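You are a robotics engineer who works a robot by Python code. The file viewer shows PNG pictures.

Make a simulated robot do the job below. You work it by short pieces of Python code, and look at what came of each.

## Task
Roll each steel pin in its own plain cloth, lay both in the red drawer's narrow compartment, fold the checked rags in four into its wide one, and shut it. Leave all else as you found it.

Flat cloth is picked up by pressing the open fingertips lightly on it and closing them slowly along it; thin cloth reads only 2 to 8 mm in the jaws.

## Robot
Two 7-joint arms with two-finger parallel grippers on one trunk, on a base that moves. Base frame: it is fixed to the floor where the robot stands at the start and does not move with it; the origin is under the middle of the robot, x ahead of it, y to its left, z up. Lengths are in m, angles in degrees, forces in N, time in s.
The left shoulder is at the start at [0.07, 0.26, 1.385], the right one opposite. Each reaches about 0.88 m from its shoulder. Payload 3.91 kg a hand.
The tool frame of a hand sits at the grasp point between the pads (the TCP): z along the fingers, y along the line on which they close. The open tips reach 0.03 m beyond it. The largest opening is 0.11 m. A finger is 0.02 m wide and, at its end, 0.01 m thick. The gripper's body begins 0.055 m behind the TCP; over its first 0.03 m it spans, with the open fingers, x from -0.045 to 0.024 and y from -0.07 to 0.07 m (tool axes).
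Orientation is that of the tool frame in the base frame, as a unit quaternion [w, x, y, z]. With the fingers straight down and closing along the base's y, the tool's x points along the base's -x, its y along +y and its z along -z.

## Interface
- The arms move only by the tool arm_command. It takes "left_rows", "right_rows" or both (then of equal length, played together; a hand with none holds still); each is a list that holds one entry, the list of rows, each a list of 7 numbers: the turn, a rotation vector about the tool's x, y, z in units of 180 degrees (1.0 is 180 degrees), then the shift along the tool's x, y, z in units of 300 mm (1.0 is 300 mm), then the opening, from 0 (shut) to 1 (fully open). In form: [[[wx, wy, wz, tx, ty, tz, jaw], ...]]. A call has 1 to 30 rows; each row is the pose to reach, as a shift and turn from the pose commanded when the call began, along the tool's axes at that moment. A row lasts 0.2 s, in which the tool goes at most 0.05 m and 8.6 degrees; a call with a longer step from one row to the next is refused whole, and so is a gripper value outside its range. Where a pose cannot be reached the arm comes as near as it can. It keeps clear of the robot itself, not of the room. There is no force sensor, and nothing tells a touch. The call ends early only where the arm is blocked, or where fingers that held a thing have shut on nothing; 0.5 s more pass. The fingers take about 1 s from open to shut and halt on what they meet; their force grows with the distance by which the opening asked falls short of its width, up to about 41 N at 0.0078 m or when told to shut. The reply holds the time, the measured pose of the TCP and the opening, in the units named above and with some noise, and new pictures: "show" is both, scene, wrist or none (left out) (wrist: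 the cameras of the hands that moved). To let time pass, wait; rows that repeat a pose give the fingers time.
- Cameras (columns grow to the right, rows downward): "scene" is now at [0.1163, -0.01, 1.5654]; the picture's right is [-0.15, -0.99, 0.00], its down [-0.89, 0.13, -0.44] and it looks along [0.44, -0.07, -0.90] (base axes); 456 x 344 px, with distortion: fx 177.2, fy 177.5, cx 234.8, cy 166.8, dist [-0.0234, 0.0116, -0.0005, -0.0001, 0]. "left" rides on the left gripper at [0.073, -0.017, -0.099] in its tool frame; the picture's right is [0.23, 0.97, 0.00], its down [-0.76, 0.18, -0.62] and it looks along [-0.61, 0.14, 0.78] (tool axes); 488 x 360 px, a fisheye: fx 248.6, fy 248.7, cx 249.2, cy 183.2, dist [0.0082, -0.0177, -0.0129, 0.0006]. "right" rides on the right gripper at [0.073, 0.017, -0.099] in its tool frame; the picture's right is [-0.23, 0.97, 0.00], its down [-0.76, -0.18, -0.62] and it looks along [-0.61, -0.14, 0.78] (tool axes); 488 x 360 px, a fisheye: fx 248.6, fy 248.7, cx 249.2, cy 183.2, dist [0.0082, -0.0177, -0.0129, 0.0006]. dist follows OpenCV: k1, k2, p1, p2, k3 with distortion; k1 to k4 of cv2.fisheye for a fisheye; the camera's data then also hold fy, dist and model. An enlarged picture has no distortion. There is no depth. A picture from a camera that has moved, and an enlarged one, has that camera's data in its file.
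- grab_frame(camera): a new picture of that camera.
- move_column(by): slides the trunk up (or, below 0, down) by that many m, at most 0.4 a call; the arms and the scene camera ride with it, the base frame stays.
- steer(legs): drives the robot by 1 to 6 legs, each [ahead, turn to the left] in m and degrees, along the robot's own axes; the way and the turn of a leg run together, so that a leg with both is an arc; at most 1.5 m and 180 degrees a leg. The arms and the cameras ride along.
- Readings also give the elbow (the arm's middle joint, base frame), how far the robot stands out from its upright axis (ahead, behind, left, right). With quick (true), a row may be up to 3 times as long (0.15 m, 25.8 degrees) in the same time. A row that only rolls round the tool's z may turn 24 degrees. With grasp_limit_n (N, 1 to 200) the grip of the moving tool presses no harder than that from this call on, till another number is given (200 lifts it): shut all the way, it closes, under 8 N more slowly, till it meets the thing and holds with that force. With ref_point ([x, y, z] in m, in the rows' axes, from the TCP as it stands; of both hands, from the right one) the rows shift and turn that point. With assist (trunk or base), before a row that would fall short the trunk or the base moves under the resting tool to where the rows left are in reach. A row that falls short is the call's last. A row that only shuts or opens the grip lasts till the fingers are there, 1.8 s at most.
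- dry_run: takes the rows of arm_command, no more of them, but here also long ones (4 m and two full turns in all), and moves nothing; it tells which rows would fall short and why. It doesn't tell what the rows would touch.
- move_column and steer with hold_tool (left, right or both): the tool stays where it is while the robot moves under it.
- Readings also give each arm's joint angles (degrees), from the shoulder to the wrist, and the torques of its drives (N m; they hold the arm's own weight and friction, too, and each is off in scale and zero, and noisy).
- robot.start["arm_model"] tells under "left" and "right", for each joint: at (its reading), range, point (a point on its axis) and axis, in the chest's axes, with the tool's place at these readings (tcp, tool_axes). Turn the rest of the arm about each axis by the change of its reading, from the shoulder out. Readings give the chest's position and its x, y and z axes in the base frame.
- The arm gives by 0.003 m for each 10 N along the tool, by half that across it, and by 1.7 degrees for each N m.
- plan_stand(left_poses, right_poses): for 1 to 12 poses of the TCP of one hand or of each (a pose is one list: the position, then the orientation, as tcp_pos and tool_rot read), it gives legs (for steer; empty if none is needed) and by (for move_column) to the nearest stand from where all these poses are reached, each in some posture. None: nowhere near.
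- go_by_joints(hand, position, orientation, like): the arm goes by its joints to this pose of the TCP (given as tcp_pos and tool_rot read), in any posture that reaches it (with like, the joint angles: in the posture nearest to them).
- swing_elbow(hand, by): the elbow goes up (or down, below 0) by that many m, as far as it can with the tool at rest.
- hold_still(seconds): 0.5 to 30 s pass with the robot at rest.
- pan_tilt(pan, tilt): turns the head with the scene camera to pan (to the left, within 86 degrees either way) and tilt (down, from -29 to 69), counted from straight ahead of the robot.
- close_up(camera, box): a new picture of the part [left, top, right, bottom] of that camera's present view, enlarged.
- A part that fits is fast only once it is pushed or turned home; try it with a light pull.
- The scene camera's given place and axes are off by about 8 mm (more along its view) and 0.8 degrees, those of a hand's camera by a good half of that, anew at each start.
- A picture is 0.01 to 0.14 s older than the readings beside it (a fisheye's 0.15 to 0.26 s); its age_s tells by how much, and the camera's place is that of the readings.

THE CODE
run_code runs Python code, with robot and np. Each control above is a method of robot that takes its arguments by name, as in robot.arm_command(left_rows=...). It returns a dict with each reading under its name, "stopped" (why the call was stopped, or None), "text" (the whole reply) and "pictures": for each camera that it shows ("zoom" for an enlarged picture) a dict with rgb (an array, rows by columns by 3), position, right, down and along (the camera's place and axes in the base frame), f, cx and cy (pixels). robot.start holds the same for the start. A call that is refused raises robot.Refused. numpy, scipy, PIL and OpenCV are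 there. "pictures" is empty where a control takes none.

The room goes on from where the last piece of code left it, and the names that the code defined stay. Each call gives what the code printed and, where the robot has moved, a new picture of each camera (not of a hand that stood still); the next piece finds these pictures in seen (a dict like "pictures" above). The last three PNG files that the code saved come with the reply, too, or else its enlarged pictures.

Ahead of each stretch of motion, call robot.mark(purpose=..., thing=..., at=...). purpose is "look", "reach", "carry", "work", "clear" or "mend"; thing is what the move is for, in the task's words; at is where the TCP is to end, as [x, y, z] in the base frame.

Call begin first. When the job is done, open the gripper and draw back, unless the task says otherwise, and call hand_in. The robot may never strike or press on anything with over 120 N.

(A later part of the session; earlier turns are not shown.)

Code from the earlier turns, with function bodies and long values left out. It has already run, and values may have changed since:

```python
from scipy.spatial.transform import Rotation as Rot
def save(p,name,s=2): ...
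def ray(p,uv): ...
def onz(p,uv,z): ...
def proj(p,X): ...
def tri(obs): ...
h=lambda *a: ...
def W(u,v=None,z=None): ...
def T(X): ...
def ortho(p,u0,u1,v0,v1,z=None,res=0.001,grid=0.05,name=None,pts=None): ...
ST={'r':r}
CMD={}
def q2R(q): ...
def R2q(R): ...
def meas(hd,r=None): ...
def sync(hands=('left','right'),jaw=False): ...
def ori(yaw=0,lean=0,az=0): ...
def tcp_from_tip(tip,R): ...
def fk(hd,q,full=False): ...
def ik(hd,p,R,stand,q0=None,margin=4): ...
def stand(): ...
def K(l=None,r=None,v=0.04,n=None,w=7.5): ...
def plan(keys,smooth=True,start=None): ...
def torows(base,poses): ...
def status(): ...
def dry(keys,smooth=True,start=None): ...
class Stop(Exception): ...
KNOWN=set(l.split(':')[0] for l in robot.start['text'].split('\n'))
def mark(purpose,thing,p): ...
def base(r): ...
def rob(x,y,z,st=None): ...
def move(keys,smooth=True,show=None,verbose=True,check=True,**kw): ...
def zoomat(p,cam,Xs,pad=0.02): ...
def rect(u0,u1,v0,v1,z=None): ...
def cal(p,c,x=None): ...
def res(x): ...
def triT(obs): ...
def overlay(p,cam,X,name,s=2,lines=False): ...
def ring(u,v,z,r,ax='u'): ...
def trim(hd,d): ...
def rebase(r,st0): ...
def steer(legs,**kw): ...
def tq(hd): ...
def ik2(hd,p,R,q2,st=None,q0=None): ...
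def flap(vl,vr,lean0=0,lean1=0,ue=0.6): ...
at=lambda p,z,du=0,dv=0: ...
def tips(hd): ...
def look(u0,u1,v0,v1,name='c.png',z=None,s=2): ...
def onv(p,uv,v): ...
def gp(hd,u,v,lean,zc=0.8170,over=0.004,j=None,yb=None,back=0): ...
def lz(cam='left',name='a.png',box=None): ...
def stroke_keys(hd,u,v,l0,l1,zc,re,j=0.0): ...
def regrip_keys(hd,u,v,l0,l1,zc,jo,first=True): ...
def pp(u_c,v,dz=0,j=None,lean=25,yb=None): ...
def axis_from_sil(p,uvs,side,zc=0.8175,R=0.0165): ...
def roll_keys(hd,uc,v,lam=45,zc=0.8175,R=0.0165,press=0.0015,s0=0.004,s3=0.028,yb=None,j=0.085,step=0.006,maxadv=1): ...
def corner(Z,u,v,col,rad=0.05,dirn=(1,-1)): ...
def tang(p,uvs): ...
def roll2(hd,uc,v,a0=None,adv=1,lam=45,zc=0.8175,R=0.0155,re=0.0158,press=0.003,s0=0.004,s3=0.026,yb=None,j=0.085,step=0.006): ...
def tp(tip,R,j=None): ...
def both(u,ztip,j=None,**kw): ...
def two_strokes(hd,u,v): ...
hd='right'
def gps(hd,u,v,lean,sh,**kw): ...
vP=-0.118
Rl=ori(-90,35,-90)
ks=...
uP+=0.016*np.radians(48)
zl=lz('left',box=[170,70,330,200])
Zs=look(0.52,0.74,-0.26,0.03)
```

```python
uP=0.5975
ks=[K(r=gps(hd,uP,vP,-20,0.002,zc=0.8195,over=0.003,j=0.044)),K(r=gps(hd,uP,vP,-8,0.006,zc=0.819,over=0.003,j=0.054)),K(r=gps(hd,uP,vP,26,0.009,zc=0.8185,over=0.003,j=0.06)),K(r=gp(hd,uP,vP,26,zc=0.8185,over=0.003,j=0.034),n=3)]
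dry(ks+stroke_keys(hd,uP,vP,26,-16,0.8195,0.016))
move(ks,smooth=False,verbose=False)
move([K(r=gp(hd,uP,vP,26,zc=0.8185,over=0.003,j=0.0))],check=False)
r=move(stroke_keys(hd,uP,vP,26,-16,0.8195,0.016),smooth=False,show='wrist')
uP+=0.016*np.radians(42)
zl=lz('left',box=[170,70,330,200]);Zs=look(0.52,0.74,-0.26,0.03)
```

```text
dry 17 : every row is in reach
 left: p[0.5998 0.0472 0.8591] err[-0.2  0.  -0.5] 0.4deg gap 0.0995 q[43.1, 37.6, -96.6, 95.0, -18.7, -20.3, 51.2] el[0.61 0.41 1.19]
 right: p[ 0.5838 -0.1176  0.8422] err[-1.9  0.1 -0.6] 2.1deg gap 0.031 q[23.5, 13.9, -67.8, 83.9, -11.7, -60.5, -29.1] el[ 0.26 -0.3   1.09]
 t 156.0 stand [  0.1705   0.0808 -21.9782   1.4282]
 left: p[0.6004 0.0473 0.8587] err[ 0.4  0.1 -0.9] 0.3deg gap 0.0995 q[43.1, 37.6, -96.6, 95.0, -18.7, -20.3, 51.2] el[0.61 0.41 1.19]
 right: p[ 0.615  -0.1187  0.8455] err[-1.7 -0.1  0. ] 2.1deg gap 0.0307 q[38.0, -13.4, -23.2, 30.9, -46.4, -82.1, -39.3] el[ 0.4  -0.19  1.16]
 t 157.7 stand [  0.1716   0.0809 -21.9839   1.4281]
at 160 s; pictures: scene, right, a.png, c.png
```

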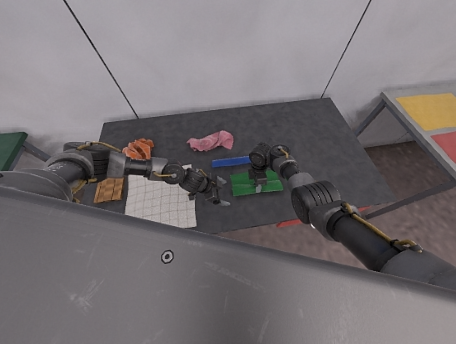

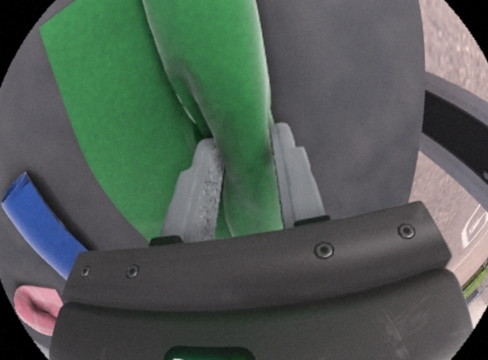

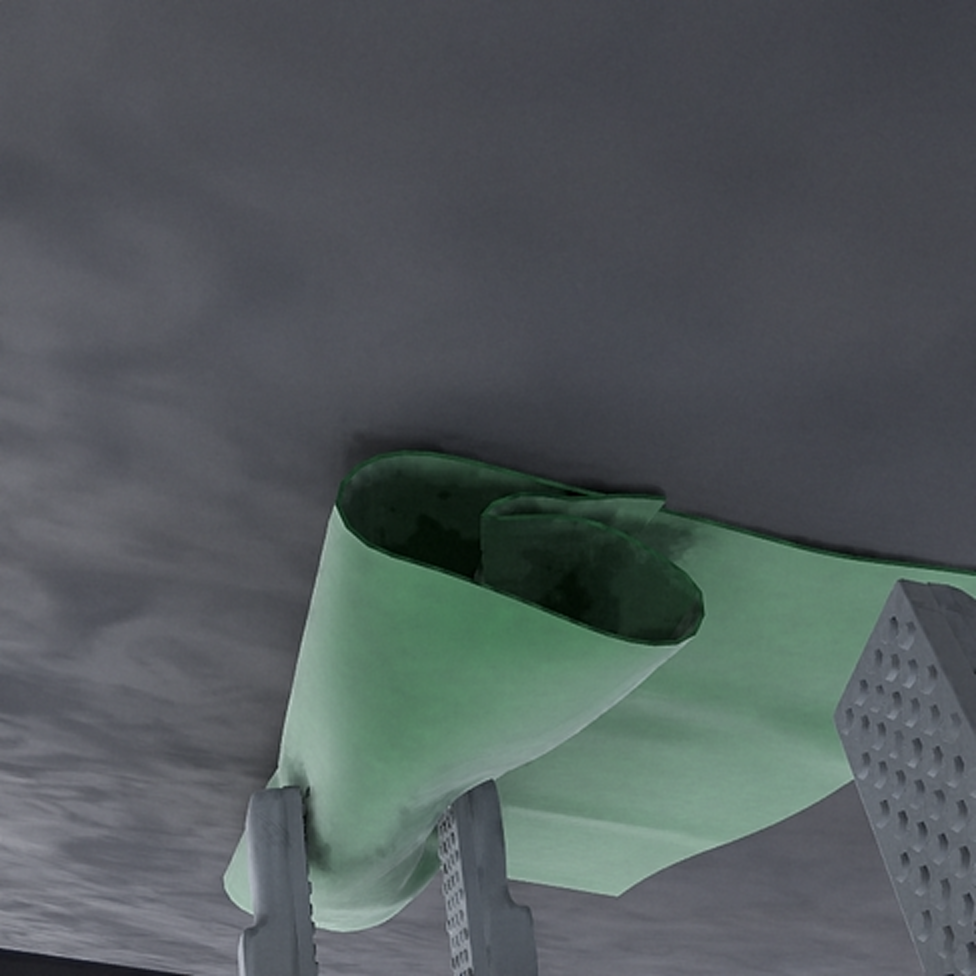

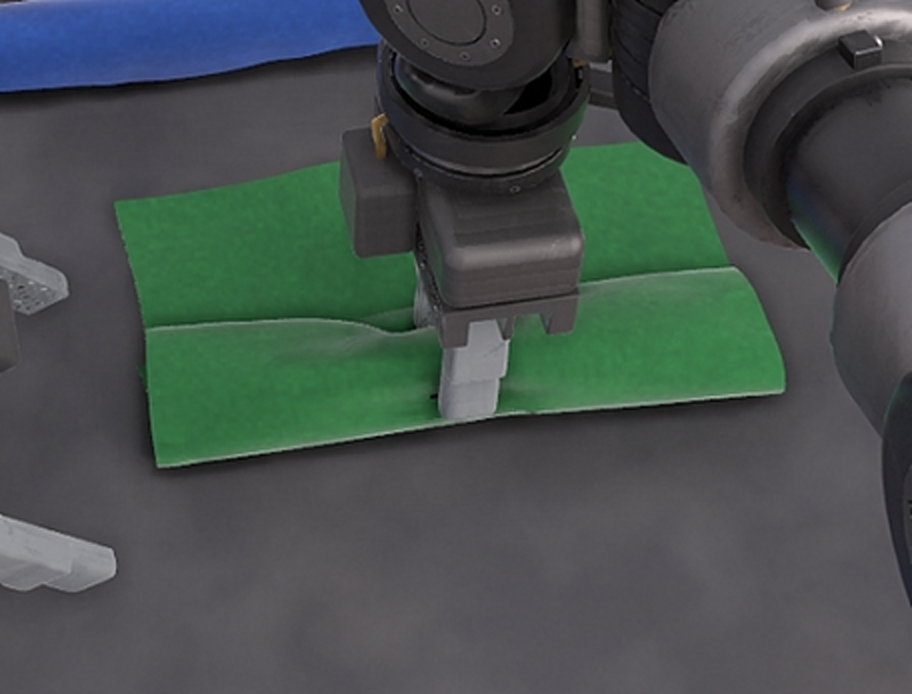

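```python
prof=[(590,492),(500,466),(430,452),(375,458),(345,480),(337,505),(355,535),(420,560),(480,582),(560,615),(620,638),(675,642),(703,615),(690,580),(650,548),(590,520),(520,514),(490,515),(483,512),(495,499),(530,493),(600,495),(664,497)]
for v in (0.002,-0.002):
    Pp=onv(zl,np.array(prof)/2,v);print(Pp[:,[0,2]].round(3).tolist());print(np.cumsum(np.linalg.norm(np.diff(Pp,axis=0),axis=1)).round(3))
p,R=meas('right');print(np.degrees((R*CMD['right'][1].inv()).as_rotvec()))
```

```text
[[0.621, 0.804], [0.608, 0.803], [0.599, 0.803], [0.591, 0.806], [0.588, 0.81], [0.587, 0.814], [0.59, 0.818], [0.599, 0.819], [0.608, 0.821], [0.619, 0.823], [0.628, 0.825], [0.635, 0.824], [0.639, 0.819], [0.637, 0.815], [0.631, 0.811], [0.622, 0.808], [0.612, 0.81], [0.608, 0.811], [0.607, 0.811], [0.608, 0.808], [0.613, 0.806], [0.623, 0.804], [0.632, 0.803]]
[0.013 0.023 0.031 0.036 0.04  0.045 0.054 0.062 0.074 0.083 0.091 0.097
 0.102 0.109 0.118 0.128 0.132 0.133 0.136 0.141 0.151 0.16 ]
[[0.622, 0.802], [0.609, 0.801], [0.599, 0.801], [0.592, 0.803], [0.588, 0.808], [0.587, 0.812], [0.591, 0.816], [0.6, 0.817], [0.608, 0.819], [0.62, 0.822], [0.629, 0.823], [0.637, 0.822], [0.64, 0.817], [0.638, 0.812], [0.632, 0.809], [0.623, 0.806], [0.613, 0.808], [0.609, 0.809], [0.607, 0.808], [0.609, 0.806], [0.614, 0.804], [0.624, 0.802], [0.633, 0.8]]
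[0.013 0.023 0.031 0.037 0.041 0.046 0.055 0.064 0.076 0.085 0.093 0.099
 0.104 0.112 0.121 0.131 0.135 0.137 0.139 0.145 0.155 0.164]
[ 0.1948 -2.1171  0.0409]
at 160 s; pictures: none, as the robot has not moved
```

```python
p,R=meas('right');CMD['right']=(CMD['right'][0]+[-0.0015,0,-0.0002],Rot.from_rotvec([0,np.radians(-2.0),0])*CMD['right'][1],0.0)
uP=0.608
pre,ks,off,adv=roll2(hd,uP,vP,a0=-18,press=0.004,zc=0.818,j=0.07);print(adv)
move([K(r=gp(hd,uP,vP,-14,zc=0.8195,over=0.003,j=0.05),n=2),K(r=gp(hd,uP,vP,-5,zc=0.8195,over=0.003,back=0.03)),K(r=(pre['right'][0]+[-0.001,0,0.006],pre['right'][1],0.07))]+ks[:1],show='wrist');print(tq(hd))
zl=lz('left','b.png',box=[170,70,350,210])
```

```text
0.043373007374351555
 left: p[0.6001 0.0473 0.8589] err[ 0.1  0.1 -0.7] 0.3deg gap 0.0995 q[43.1, 37.6, -96.6, 95.0, -18.7, -20.3, 51.2] el[0.61 0.41 1.19]
 right: p[ 0.5904 -0.1172  0.8588] err[0.1 0.3 1.6] 0.3deg gap 0.0688 q[-1.2, 0.6, -38.7, 86.5, 17.3, -40.1, 1.5] el[ 0.16 -0.18  1.05]
 t 168.4 stand [  0.1712   0.0808 -21.9782   1.4282]
[ 5.68 -3.36  0.03  6.45 -0.01  0.25  0.  ]
at 169 s; pictures: scene, right, b.png
```

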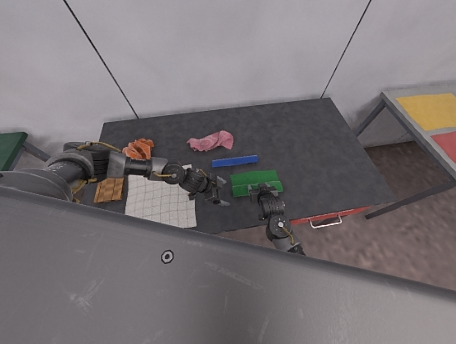

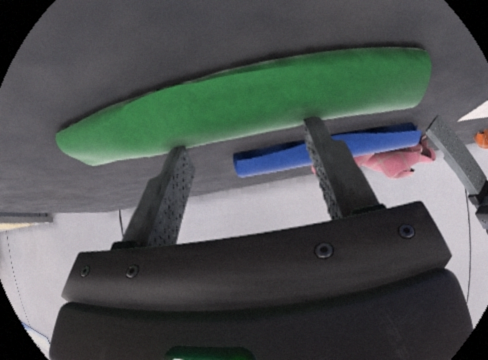

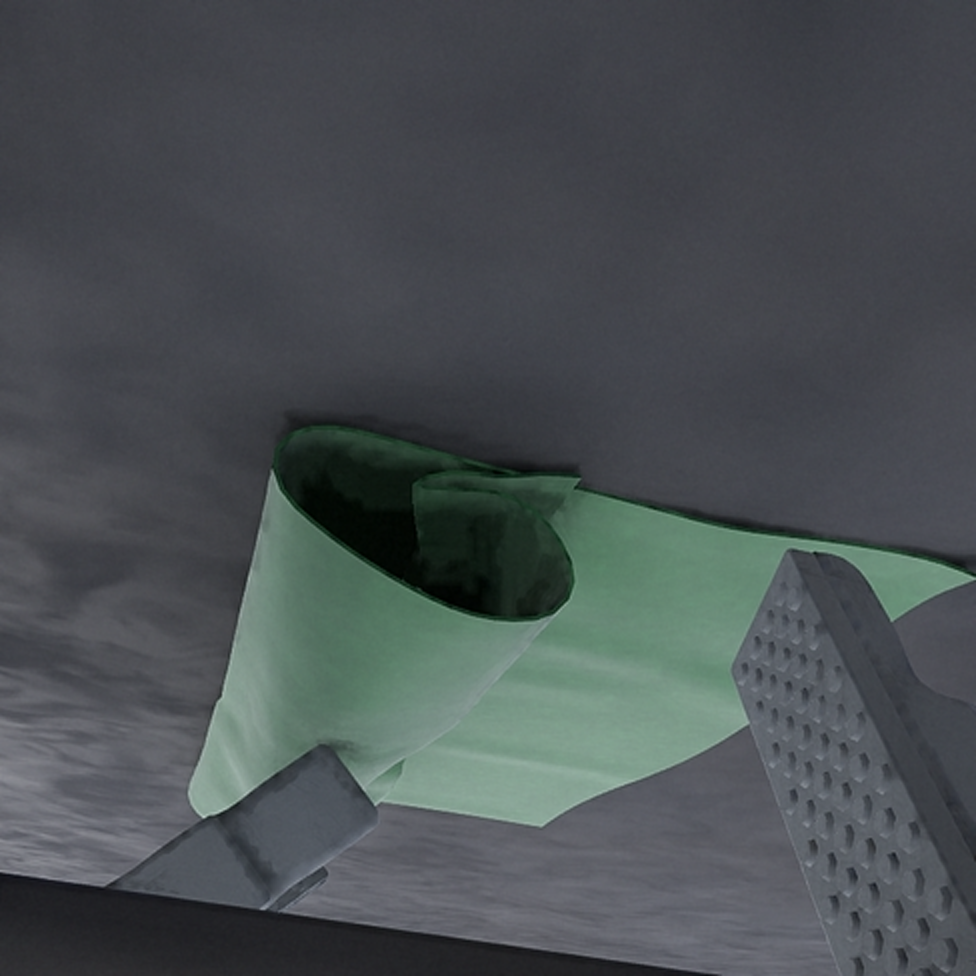

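```python
uP=0.6035
pre,ks,off,adv=roll2(hd,uP,vP,a0=3,press=0.006,zc=0.8175,j=0.07,step=0.005);print(adv)
move(ks[:4],show='wrist');print(tq(hd))
zl=lz('left','b.png',box=[170,70,350,210])
```

```text
0.03758200491623437
 left: p[0.5999 0.0473 0.859 ] err[-0.1  0.1 -0.6] 0.4deg gap 0.0995 q[43.1, 37.6, -96.6, 95.0, -18.7, -20.3, 51.2] el[0.61 0.41 1.19]
 right: p[ 0.612  -0.1179  0.8517] err[0.1 0.3 1. ] 0.2deg gap 0.0688 q[1.8, -1.1, -37.8, 81.5, 15.7, -38.6, 2.6] el[ 0.18 -0.18  1.05]
 t 173.3 stand [  0.1709   0.0809 -21.9782   1.4281]
[ 6.85 -4.4  -0.14  6.95  0.12  0.45 -0.04]
at 174 s; pictures: scene, right, b.png
```

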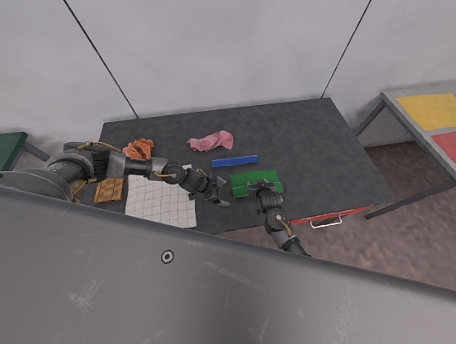

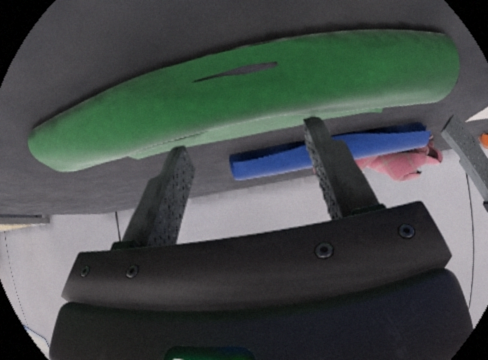

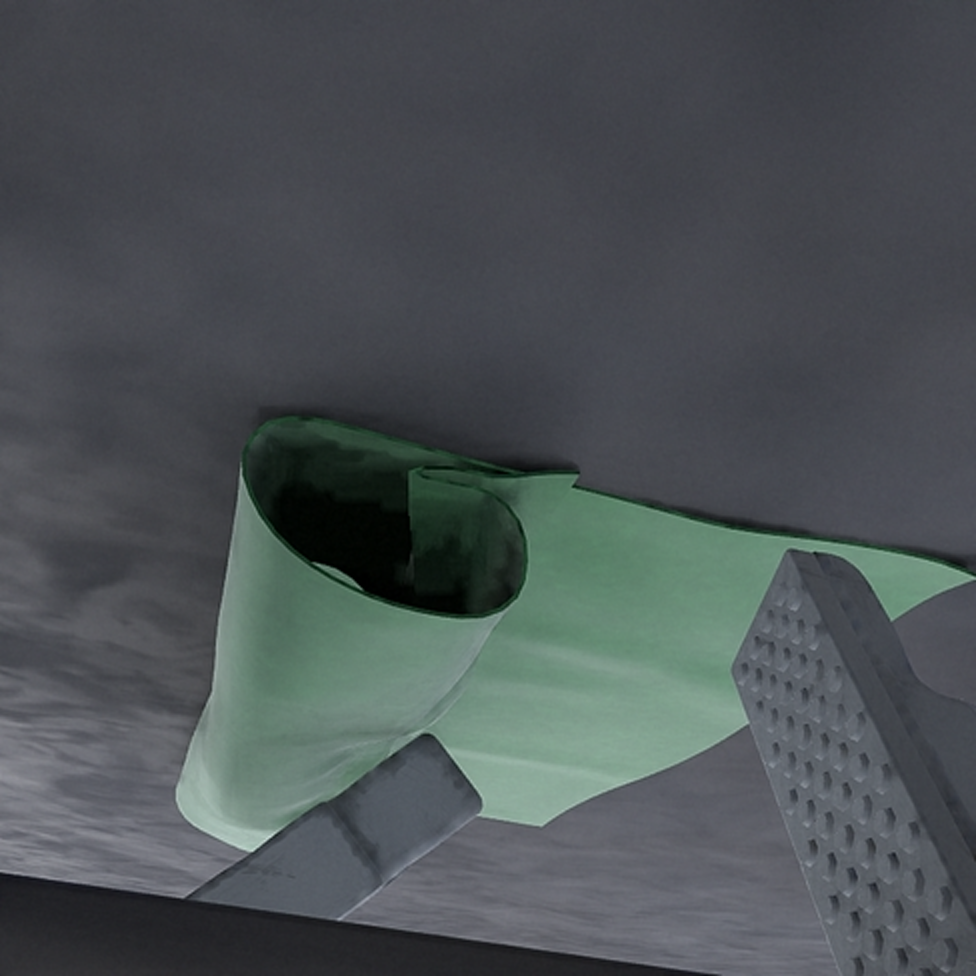

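```python
zr=lz('right','a.png',box=[170,20,310,130]);Zs=look(0.54,0.68,-0.2,-0.04)
print(onv(zl,[h(312,564),h(340,571),h(362,589)],-0.053))
```

```text
[[ 0.5935 -0.053   0.8019]
 [ 0.5992 -0.053   0.8022]
 [ 0.6041 -0.053   0.8052]]
at 174 s; pictures: a.png, c.png
```

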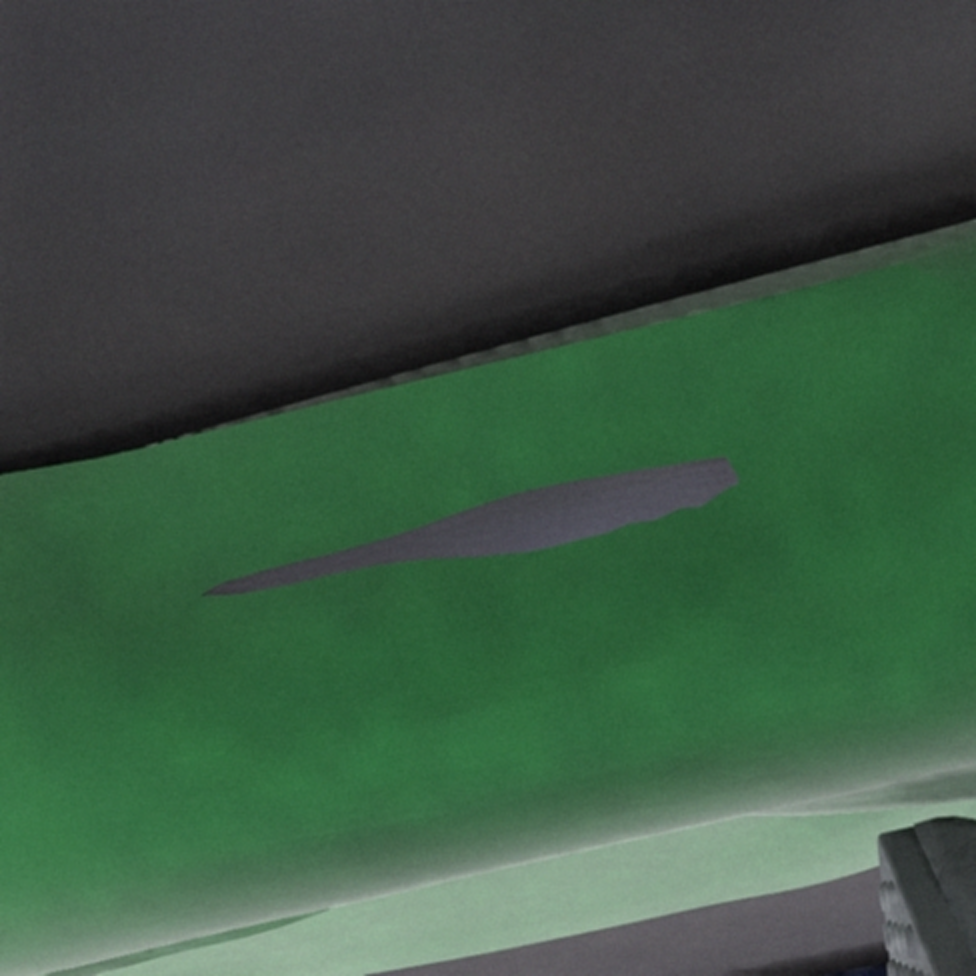

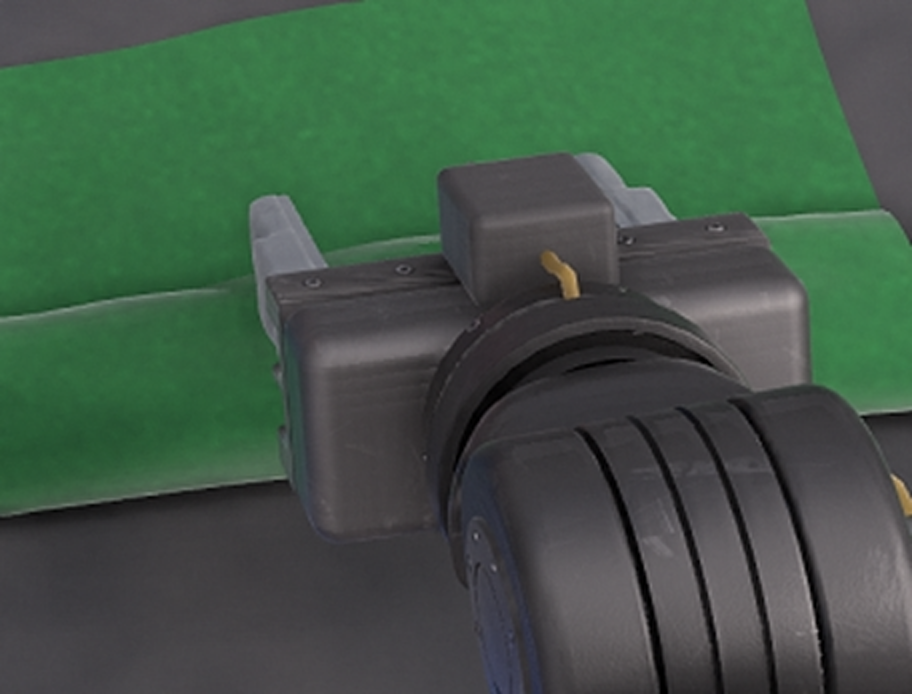

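```python
uP=0.596
mark('mend','short steel pin in green cloth',gp(hd,0.62,vP,-14)[0])
ks=[K(r=(CMD[hd][0]+[0.002,0,0.018],)),K(r=gps(hd,uP,vP,26,0.009,zc=0.8165,over=0.004,back=0.034,j=0.062)),K(r=gps(hd,uP,vP,26,0.009,zc=0.8172,over=0.004,j=0.062),v=0.012),K(r=gp(hd,uP,vP,26,zc=0.8172,over=0.004,j=0.034),n=3)]
st=[K(r=gp(hd,uP+0.023*f,vP,26-42*f,zc=z,over=0.004,j=0.0)) for f,z in zip(np.linspace(0,1,8)[1:],(0.820,0.8225,0.8235,0.8235,0.823,0.8215,0.8195))]
dry(ks+st)
move(ks,verbose=False)
move([K(r=gp(hd,uP,vP,26,zc=0.8172,over=0.004,j=0.0))],check=False,grasp_limit_n=20)
r=move(st,smooth=False,show='wrist');print(tq(hd))
uP+=0.023
zl=lz('left',box=[170,70,350,210]);Zs=look(0.52,0.74,-0.26,0.03)
```

```text
dry 27 : every row is in reach
 left: p[0.5999 0.0473 0.859 ] err[-0.1  0.1 -0.6] 0.4deg gap 0.0995 q[43.0, 37.6, -96.6, 94.8, -18.6, -20.2, 51.1] el[0.61 0.41 1.19]
 right: p[ 0.5846 -0.1178  0.8413] err[-0.  -0.1  0.7] 0.2deg gap 0.0313 q[21.0, 12.0, -62.0, 82.9, -13.7, -62.1, -33.2] el[ 0.26 -0.29  1.08]
 t 179.2 stand [  0.1707   0.0809 -21.9782   1.429 ]
 left: p[0.5984 0.0479 0.8596] err[-1.6  0.6  0. ] 0.4deg gap 0.0995 q[43.0, 37.5, -96.6, 94.7, -18.5, -20.2, 51.1] el[0.61 0.41 1.19]
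 right: p[ 0.6295 -0.1164  0.8568] err[ 3.3  1.8 12.3] 0.5deg gap 0.017 q[42.4, -16.3, -21.9, 22.7, -35.7, -81.9, -49.5] el[ 0.43 -0.18  1.18]
 t 181.6 stand [  0.168    0.0818 -21.9725   1.4291]
[ 7.07 -4.   -0.44  0.93 -0.24  0.8   0.02]
at 183 s; pictures: scene, right, a.png, c.png
```

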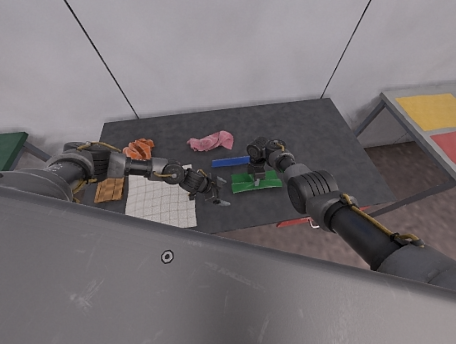

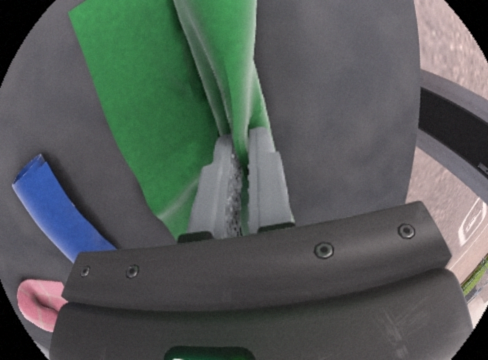

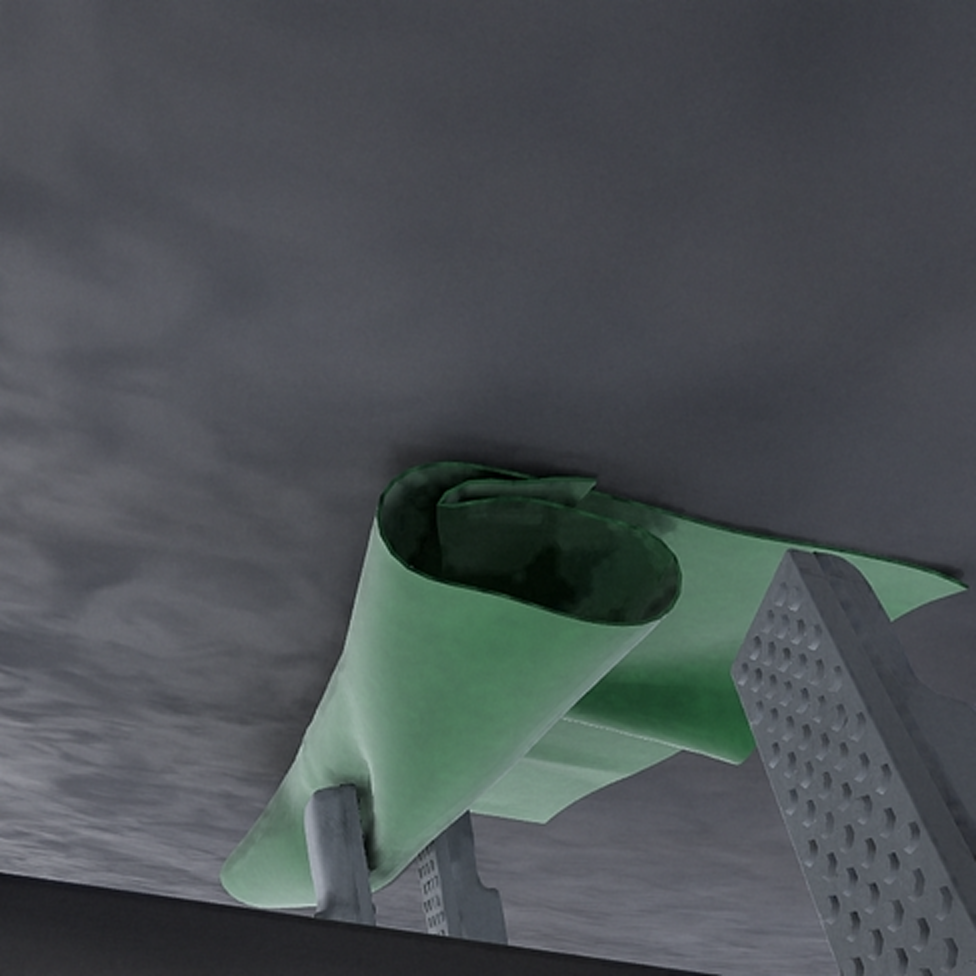

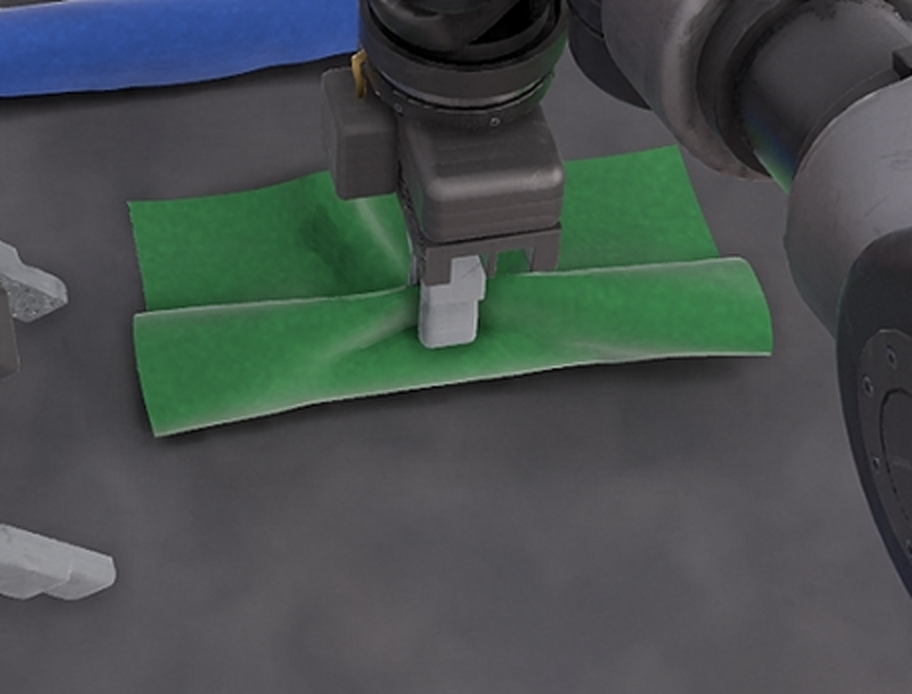

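```python
p,R=meas(hd)
move([K(r=(p+[-0.001,-0.001,0.001],None,0.02)),K(r=(p+[0.002,-0.001,0.014],None,0.04),n=2)],check=False,smooth=False)
zl=lz('left','b.png',box=[170,70,350,210]);Zs=look(0.56,0.74,-0.26,0.03);lz('right')
```

```text
left: p[0.6001 0.0473 0.8593] err[ 0.1  0.1 -0.3] 0.3deg gap 0.0995 q[43.1, 37.6, -96.6, 94.9, -18.6, -20.3, 51.2] el[0.61 0.41 1.19]
 right: p[ 0.631  -0.1176  0.8716] err[-0.5 -0.2  0.8] 0.4deg gap 0.0397 q[40.5, -15.6, -19.0, 29.4, -42.9, -87.2, -43.8] el[ 0.42 -0.18  1.17]
 t 183.9 stand [  0.1711   0.0808 -21.9782   1.4289]
at 184 s; pictures: scene, right, b.png, c.png, a.png
```

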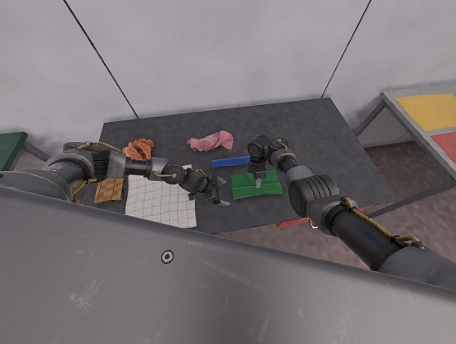

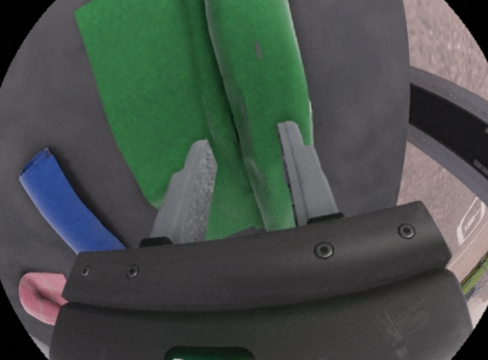

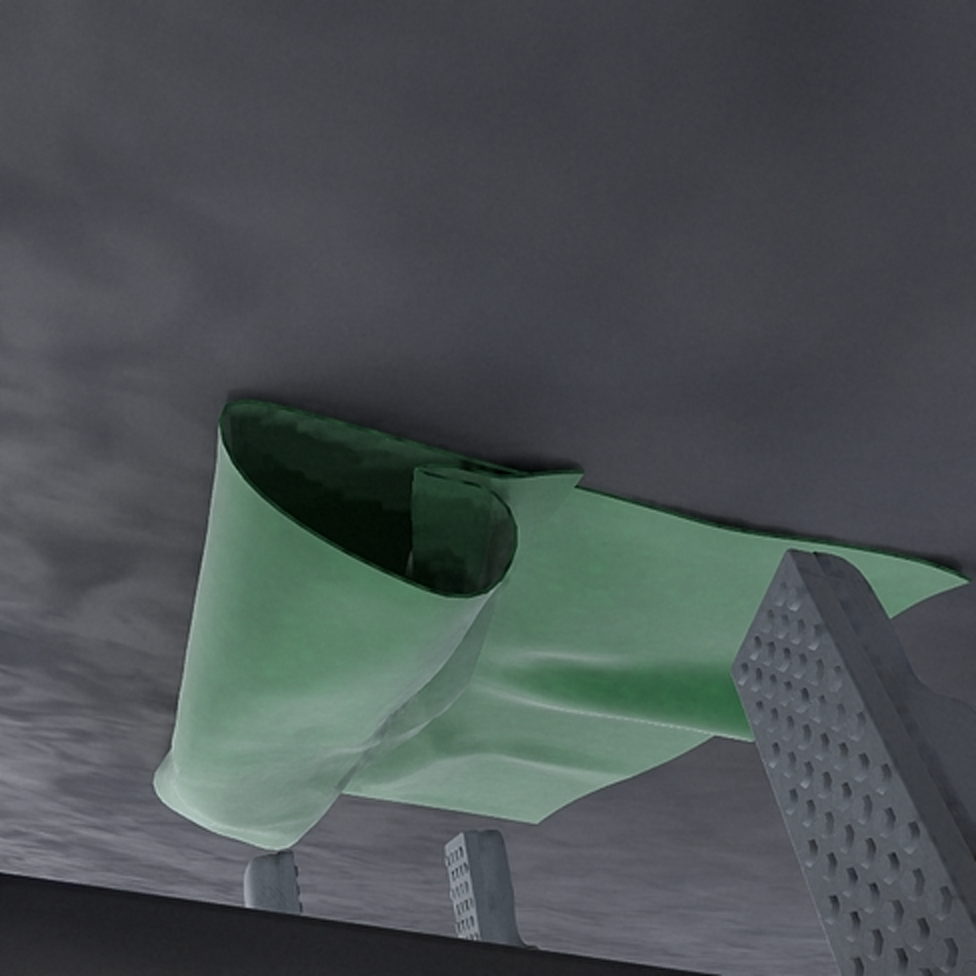

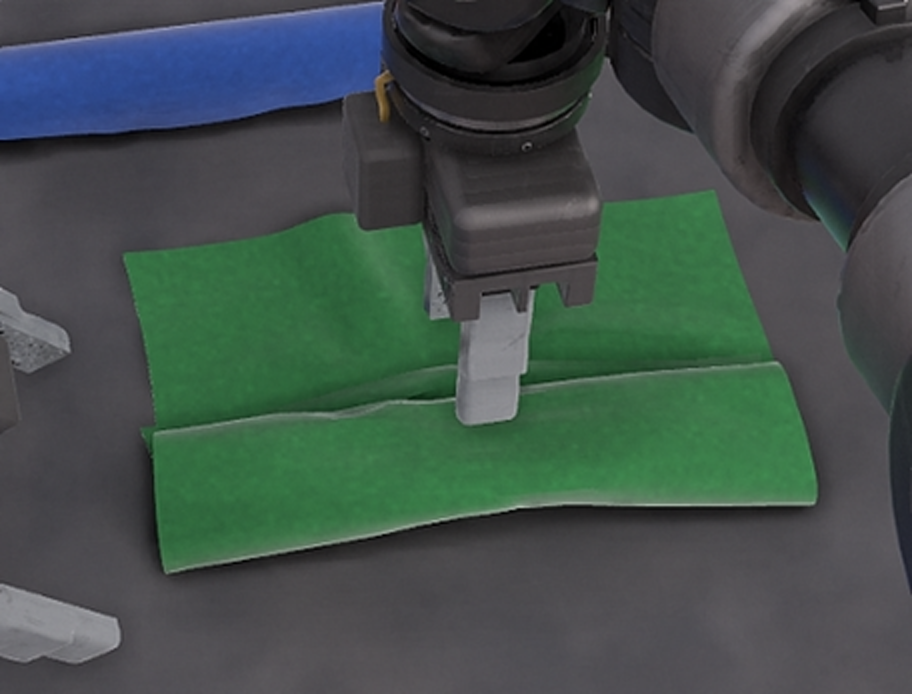

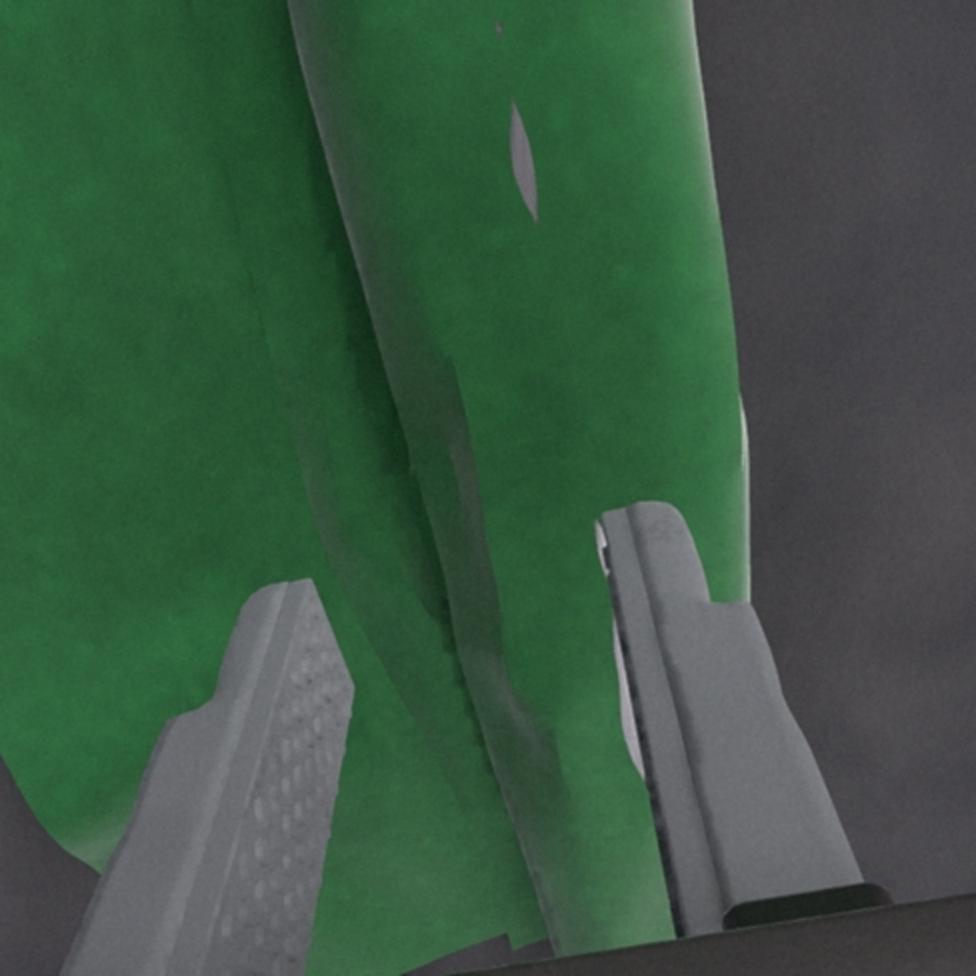

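```python
zr=lz('right',None)
print(T(onz(zr,[h(520,160),h(625,680)],0.831)))
r=robot.steer(legs=[[0,14]],hold_tool='both');ST['r']=r;print([l for l in r['text'].split('\n') if l.split(':')[0] not in KNOWN]);status()
uP=0.606
for le in (-25,-32):
  ks=[K(r=gps(hd,uP,vP,30,0.002,zc=0.8175,over=0.003,back=0.034,j=0.05)),K(r=gps(hd,uP,vP,30,0.002,zc=0.8175,over=0.003,j=0.05))]
  for i in range(3):
    u=uP+i*0.016;ks+=stroke_keys(hd,u,vP,30,le,0.819,0.016)[1::2]+[K(r=gp(hd,u+0.016,vP,le)),K(r=gp(hd,u+0.016,vP,30))]
  dry(ks)
```

```text
[[ 0.6003 -0.1675  0.831 ]
 [ 0.6013 -0.0864  0.831 ]]
[]
 left: p[0.6002 0.0476 0.8589] err[ 0.2  0.4 -0.7] 0.5deg gap 0.0995 q[48.3, 22.1, -97.8, 82.9, -27.8, -14.2, 48.7] el[0.56 0.4  1.18]
 right: p[ 0.6317 -0.1175  0.8714] err[ 0.2 -0.2  0.6] 0.5deg gap 0.0397 q[28.1, -9.2, 6.0, 53.3, -61.2, -104.4, -34.0] el[ 0.41 -0.16  1.11]
 t 187.0 stand [ 0.171   0.081  -7.8921  1.4291]
dry 59 : every row is in reach
dry 62 : every row is in reach
at 187 s; pictures: scene, 306_zoom.png
```

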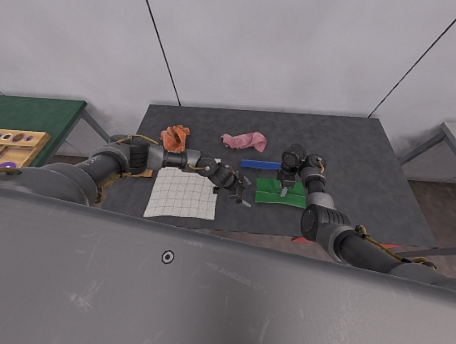

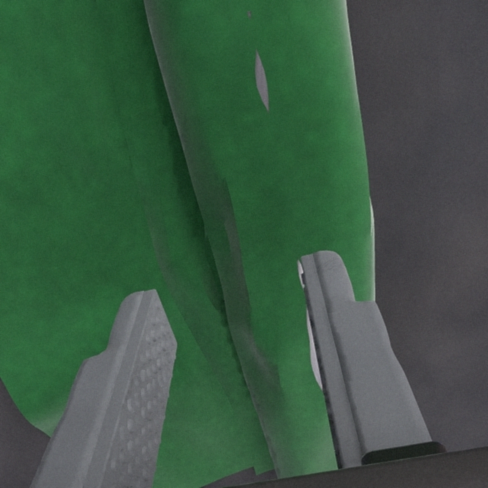

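```python
uP=0.604
mark('work','short steel pin in green cloth',gp(hd,0.65,vP,-30)[0])
move([K(r=gp(hd,uP-0.001,vP,16,zc=0.8175,over=0.003,back=0.03,j=0.058)),K(r=gp(hd,uP-0.001,vP,18,zc=0.8175,over=0.003,j=0.058),v=0.012),K(r=gp(hd,uP,vP,28,zc=0.8175,over=0.003,j=0.035),n=3)],verbose=False)
def grip_turn(u,z0,z1,l0=28,l1=-30):
    move([K(r=gp(hd,u,vP,l0,zc=z0,over=0.003,j=0.0))],check=False,grasp_limit_n=25,verbose=False);g0=ST['r']['right_finger_gap']
    fs=np.linspace(0,1,9)[1:];a=0.016*np.radians(l0-l1)
    move([K(r=gp(hd,u+a*f,vP,l0+(l1-l0)*f,zc=z0+(z1-z0)*f,over=0.003,j=0.0)) for f in fs],smooth=False,verbose=False)
    print(u+a,g0,ST['r']['right_finger_gap'],((meas(hd)[0]-CMD[hd][0])*1000).round(1));return u+a
def swing_back(u,z,g,l0=-30,l1=28):
    move([K(r=gps(hd,u,vP,l0,0.0005,zc=z+0.0005,over=0.003,j=g+0.005))],check=False,verbose=False)
    move([K(r=gps(hd,u,vP,-15,0.003,zc=z,over=0.003,j=g+0.011)),K(r=gps(hd,u,vP,l1-8,0.004,zc=z,over=0.003,j=g+0.013)),K(r=gps(hd,u,vP,l1,0.002,zc=z,over=0.003,j=g+0.009))],smooth=False,verbose=False)
uP=grip_turn(uP,0.8175,0.8185)
zl=lz('left','b.png',box=[170,70,350,210])
assert ST['r']['right_finger_gap']>0.029
swing_back(uP,0.8185,ST['r']['right_finger_gap'])
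uP=grip_turn(uP,0.8185,0.819)
zl=lz('left',box=[200,70,380,210]);Zs=look(0.56,0.74,-0.26,0.03)
```

```text
0.6201966554585073 0.0307 0.031 [-0.6  0.6  0.7]
0.6363933109170147 0.031 0.0313 [ 0.5 -0.   0.4]
at 203 s; pictures: scene, right, b.png, a.png, c.png
```

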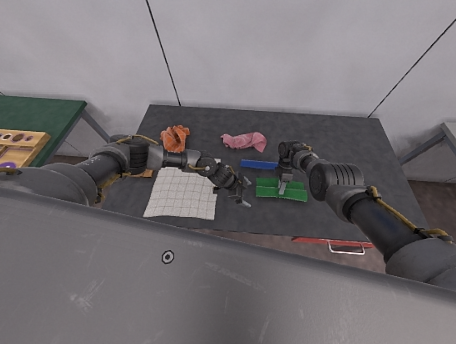

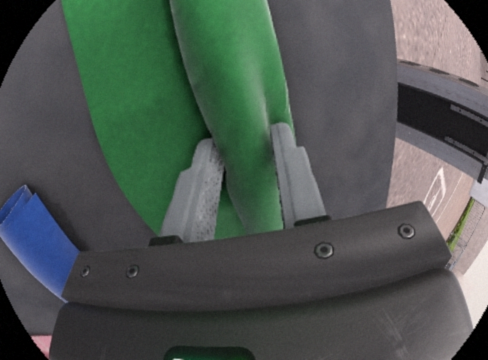

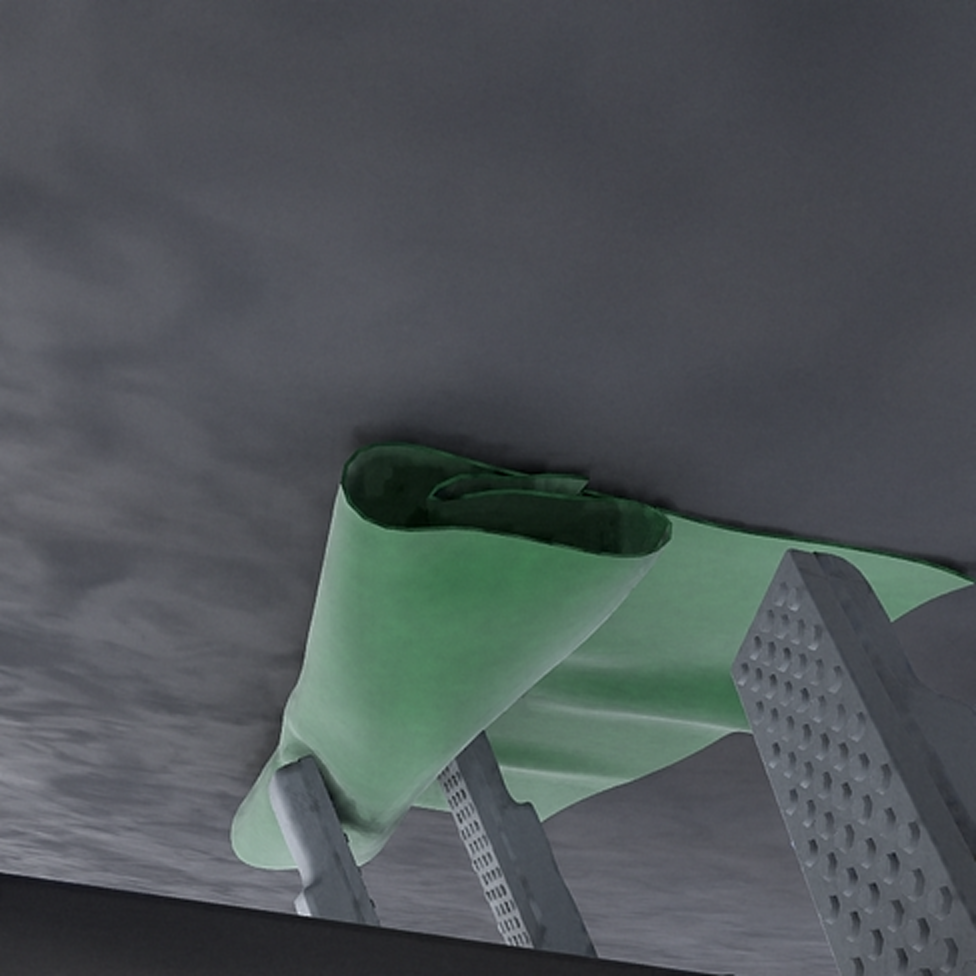

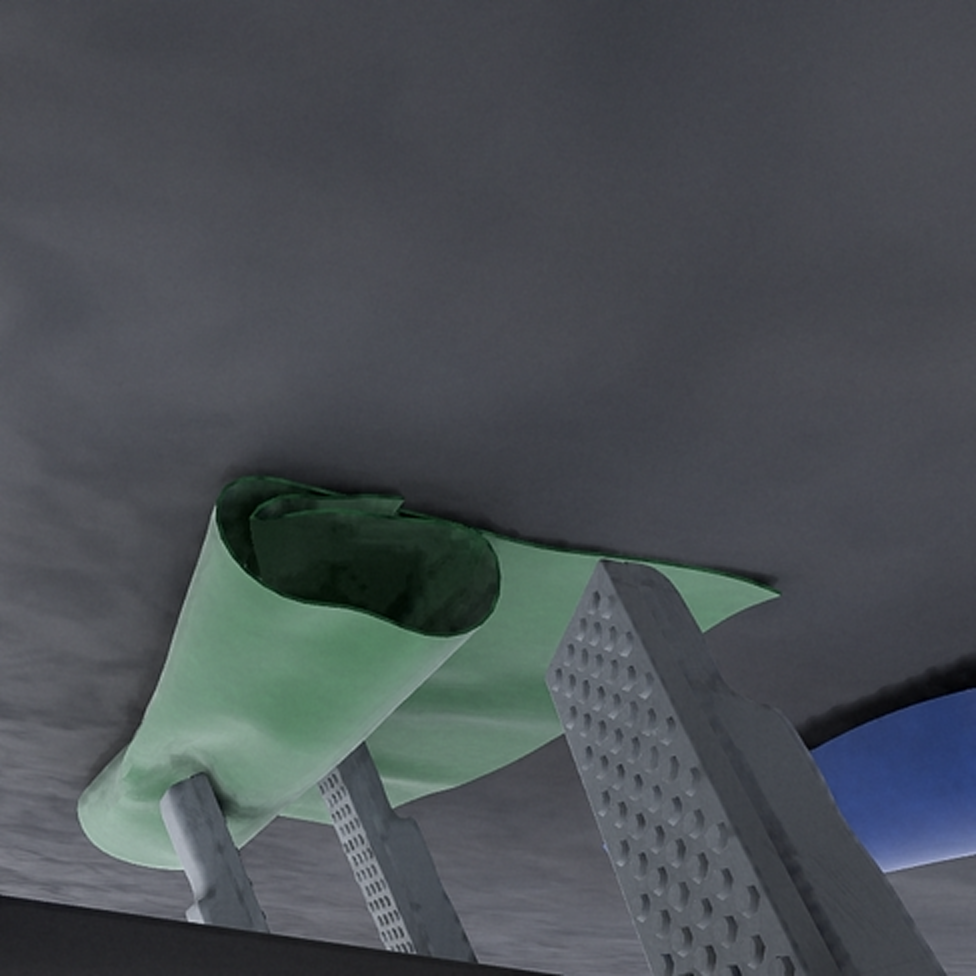

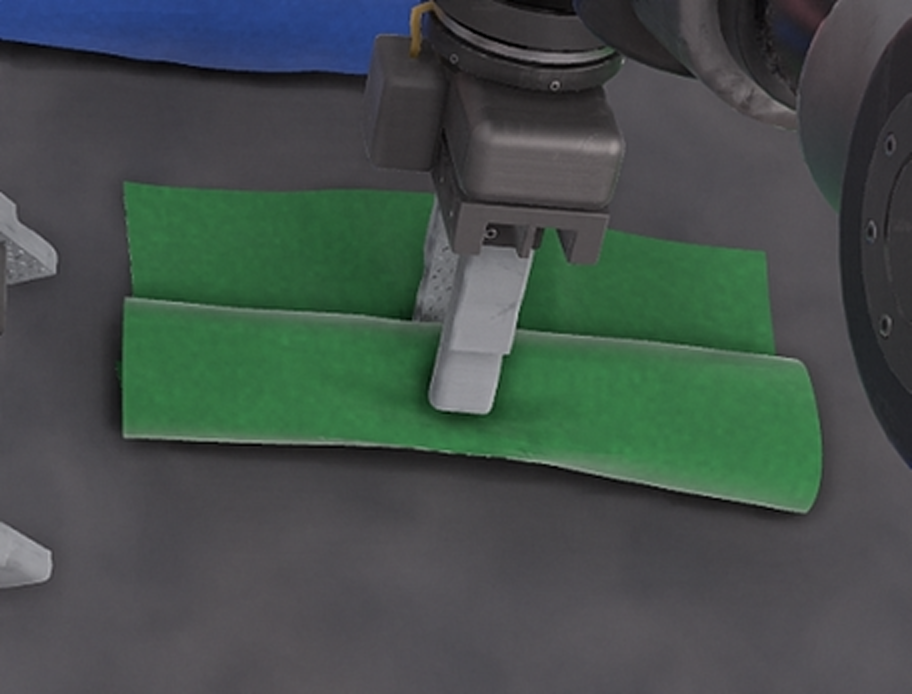

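```python
def try_stroke(u,le):
    ks=[K(r=gp(hd,u,vP,28)),K(r=gp(hd,u+0.016,vP,le,zc=0.819,over=0.003))]
    out=plan(ks);d=robot.dry_run(right_rows=[torows(CMD[hd],out[hd])]);return 'every row' in d['text']
lprev=-30
for i in range(2):
    le=next(l for l in (-30,-25,-20,-15,-10,-5,0) if try_stroke(uP,l-2));print('lean',le)
    swing_back(uP,0.8185,ST['r']['right_finger_gap'],l0=lprev)
    uP=grip_turn(uP,0.8183,0.8185,l1=le);lprev=le
    assert ST['r']['right_finger_gap']>0.029
zl=lz('left',box=[200,70,380,210]);Zs=look(0.58,0.76,-0.26,0.03)
```

```text
lean -25
0.6511937029739265 0.0307 0.031 [0.  0.6 0.2]
lean -20
0.664597831629243 0.031 0.0307 [0.2 1.2 1.6]
at 224 s; pictures: scene, right, a.png, c.png
```

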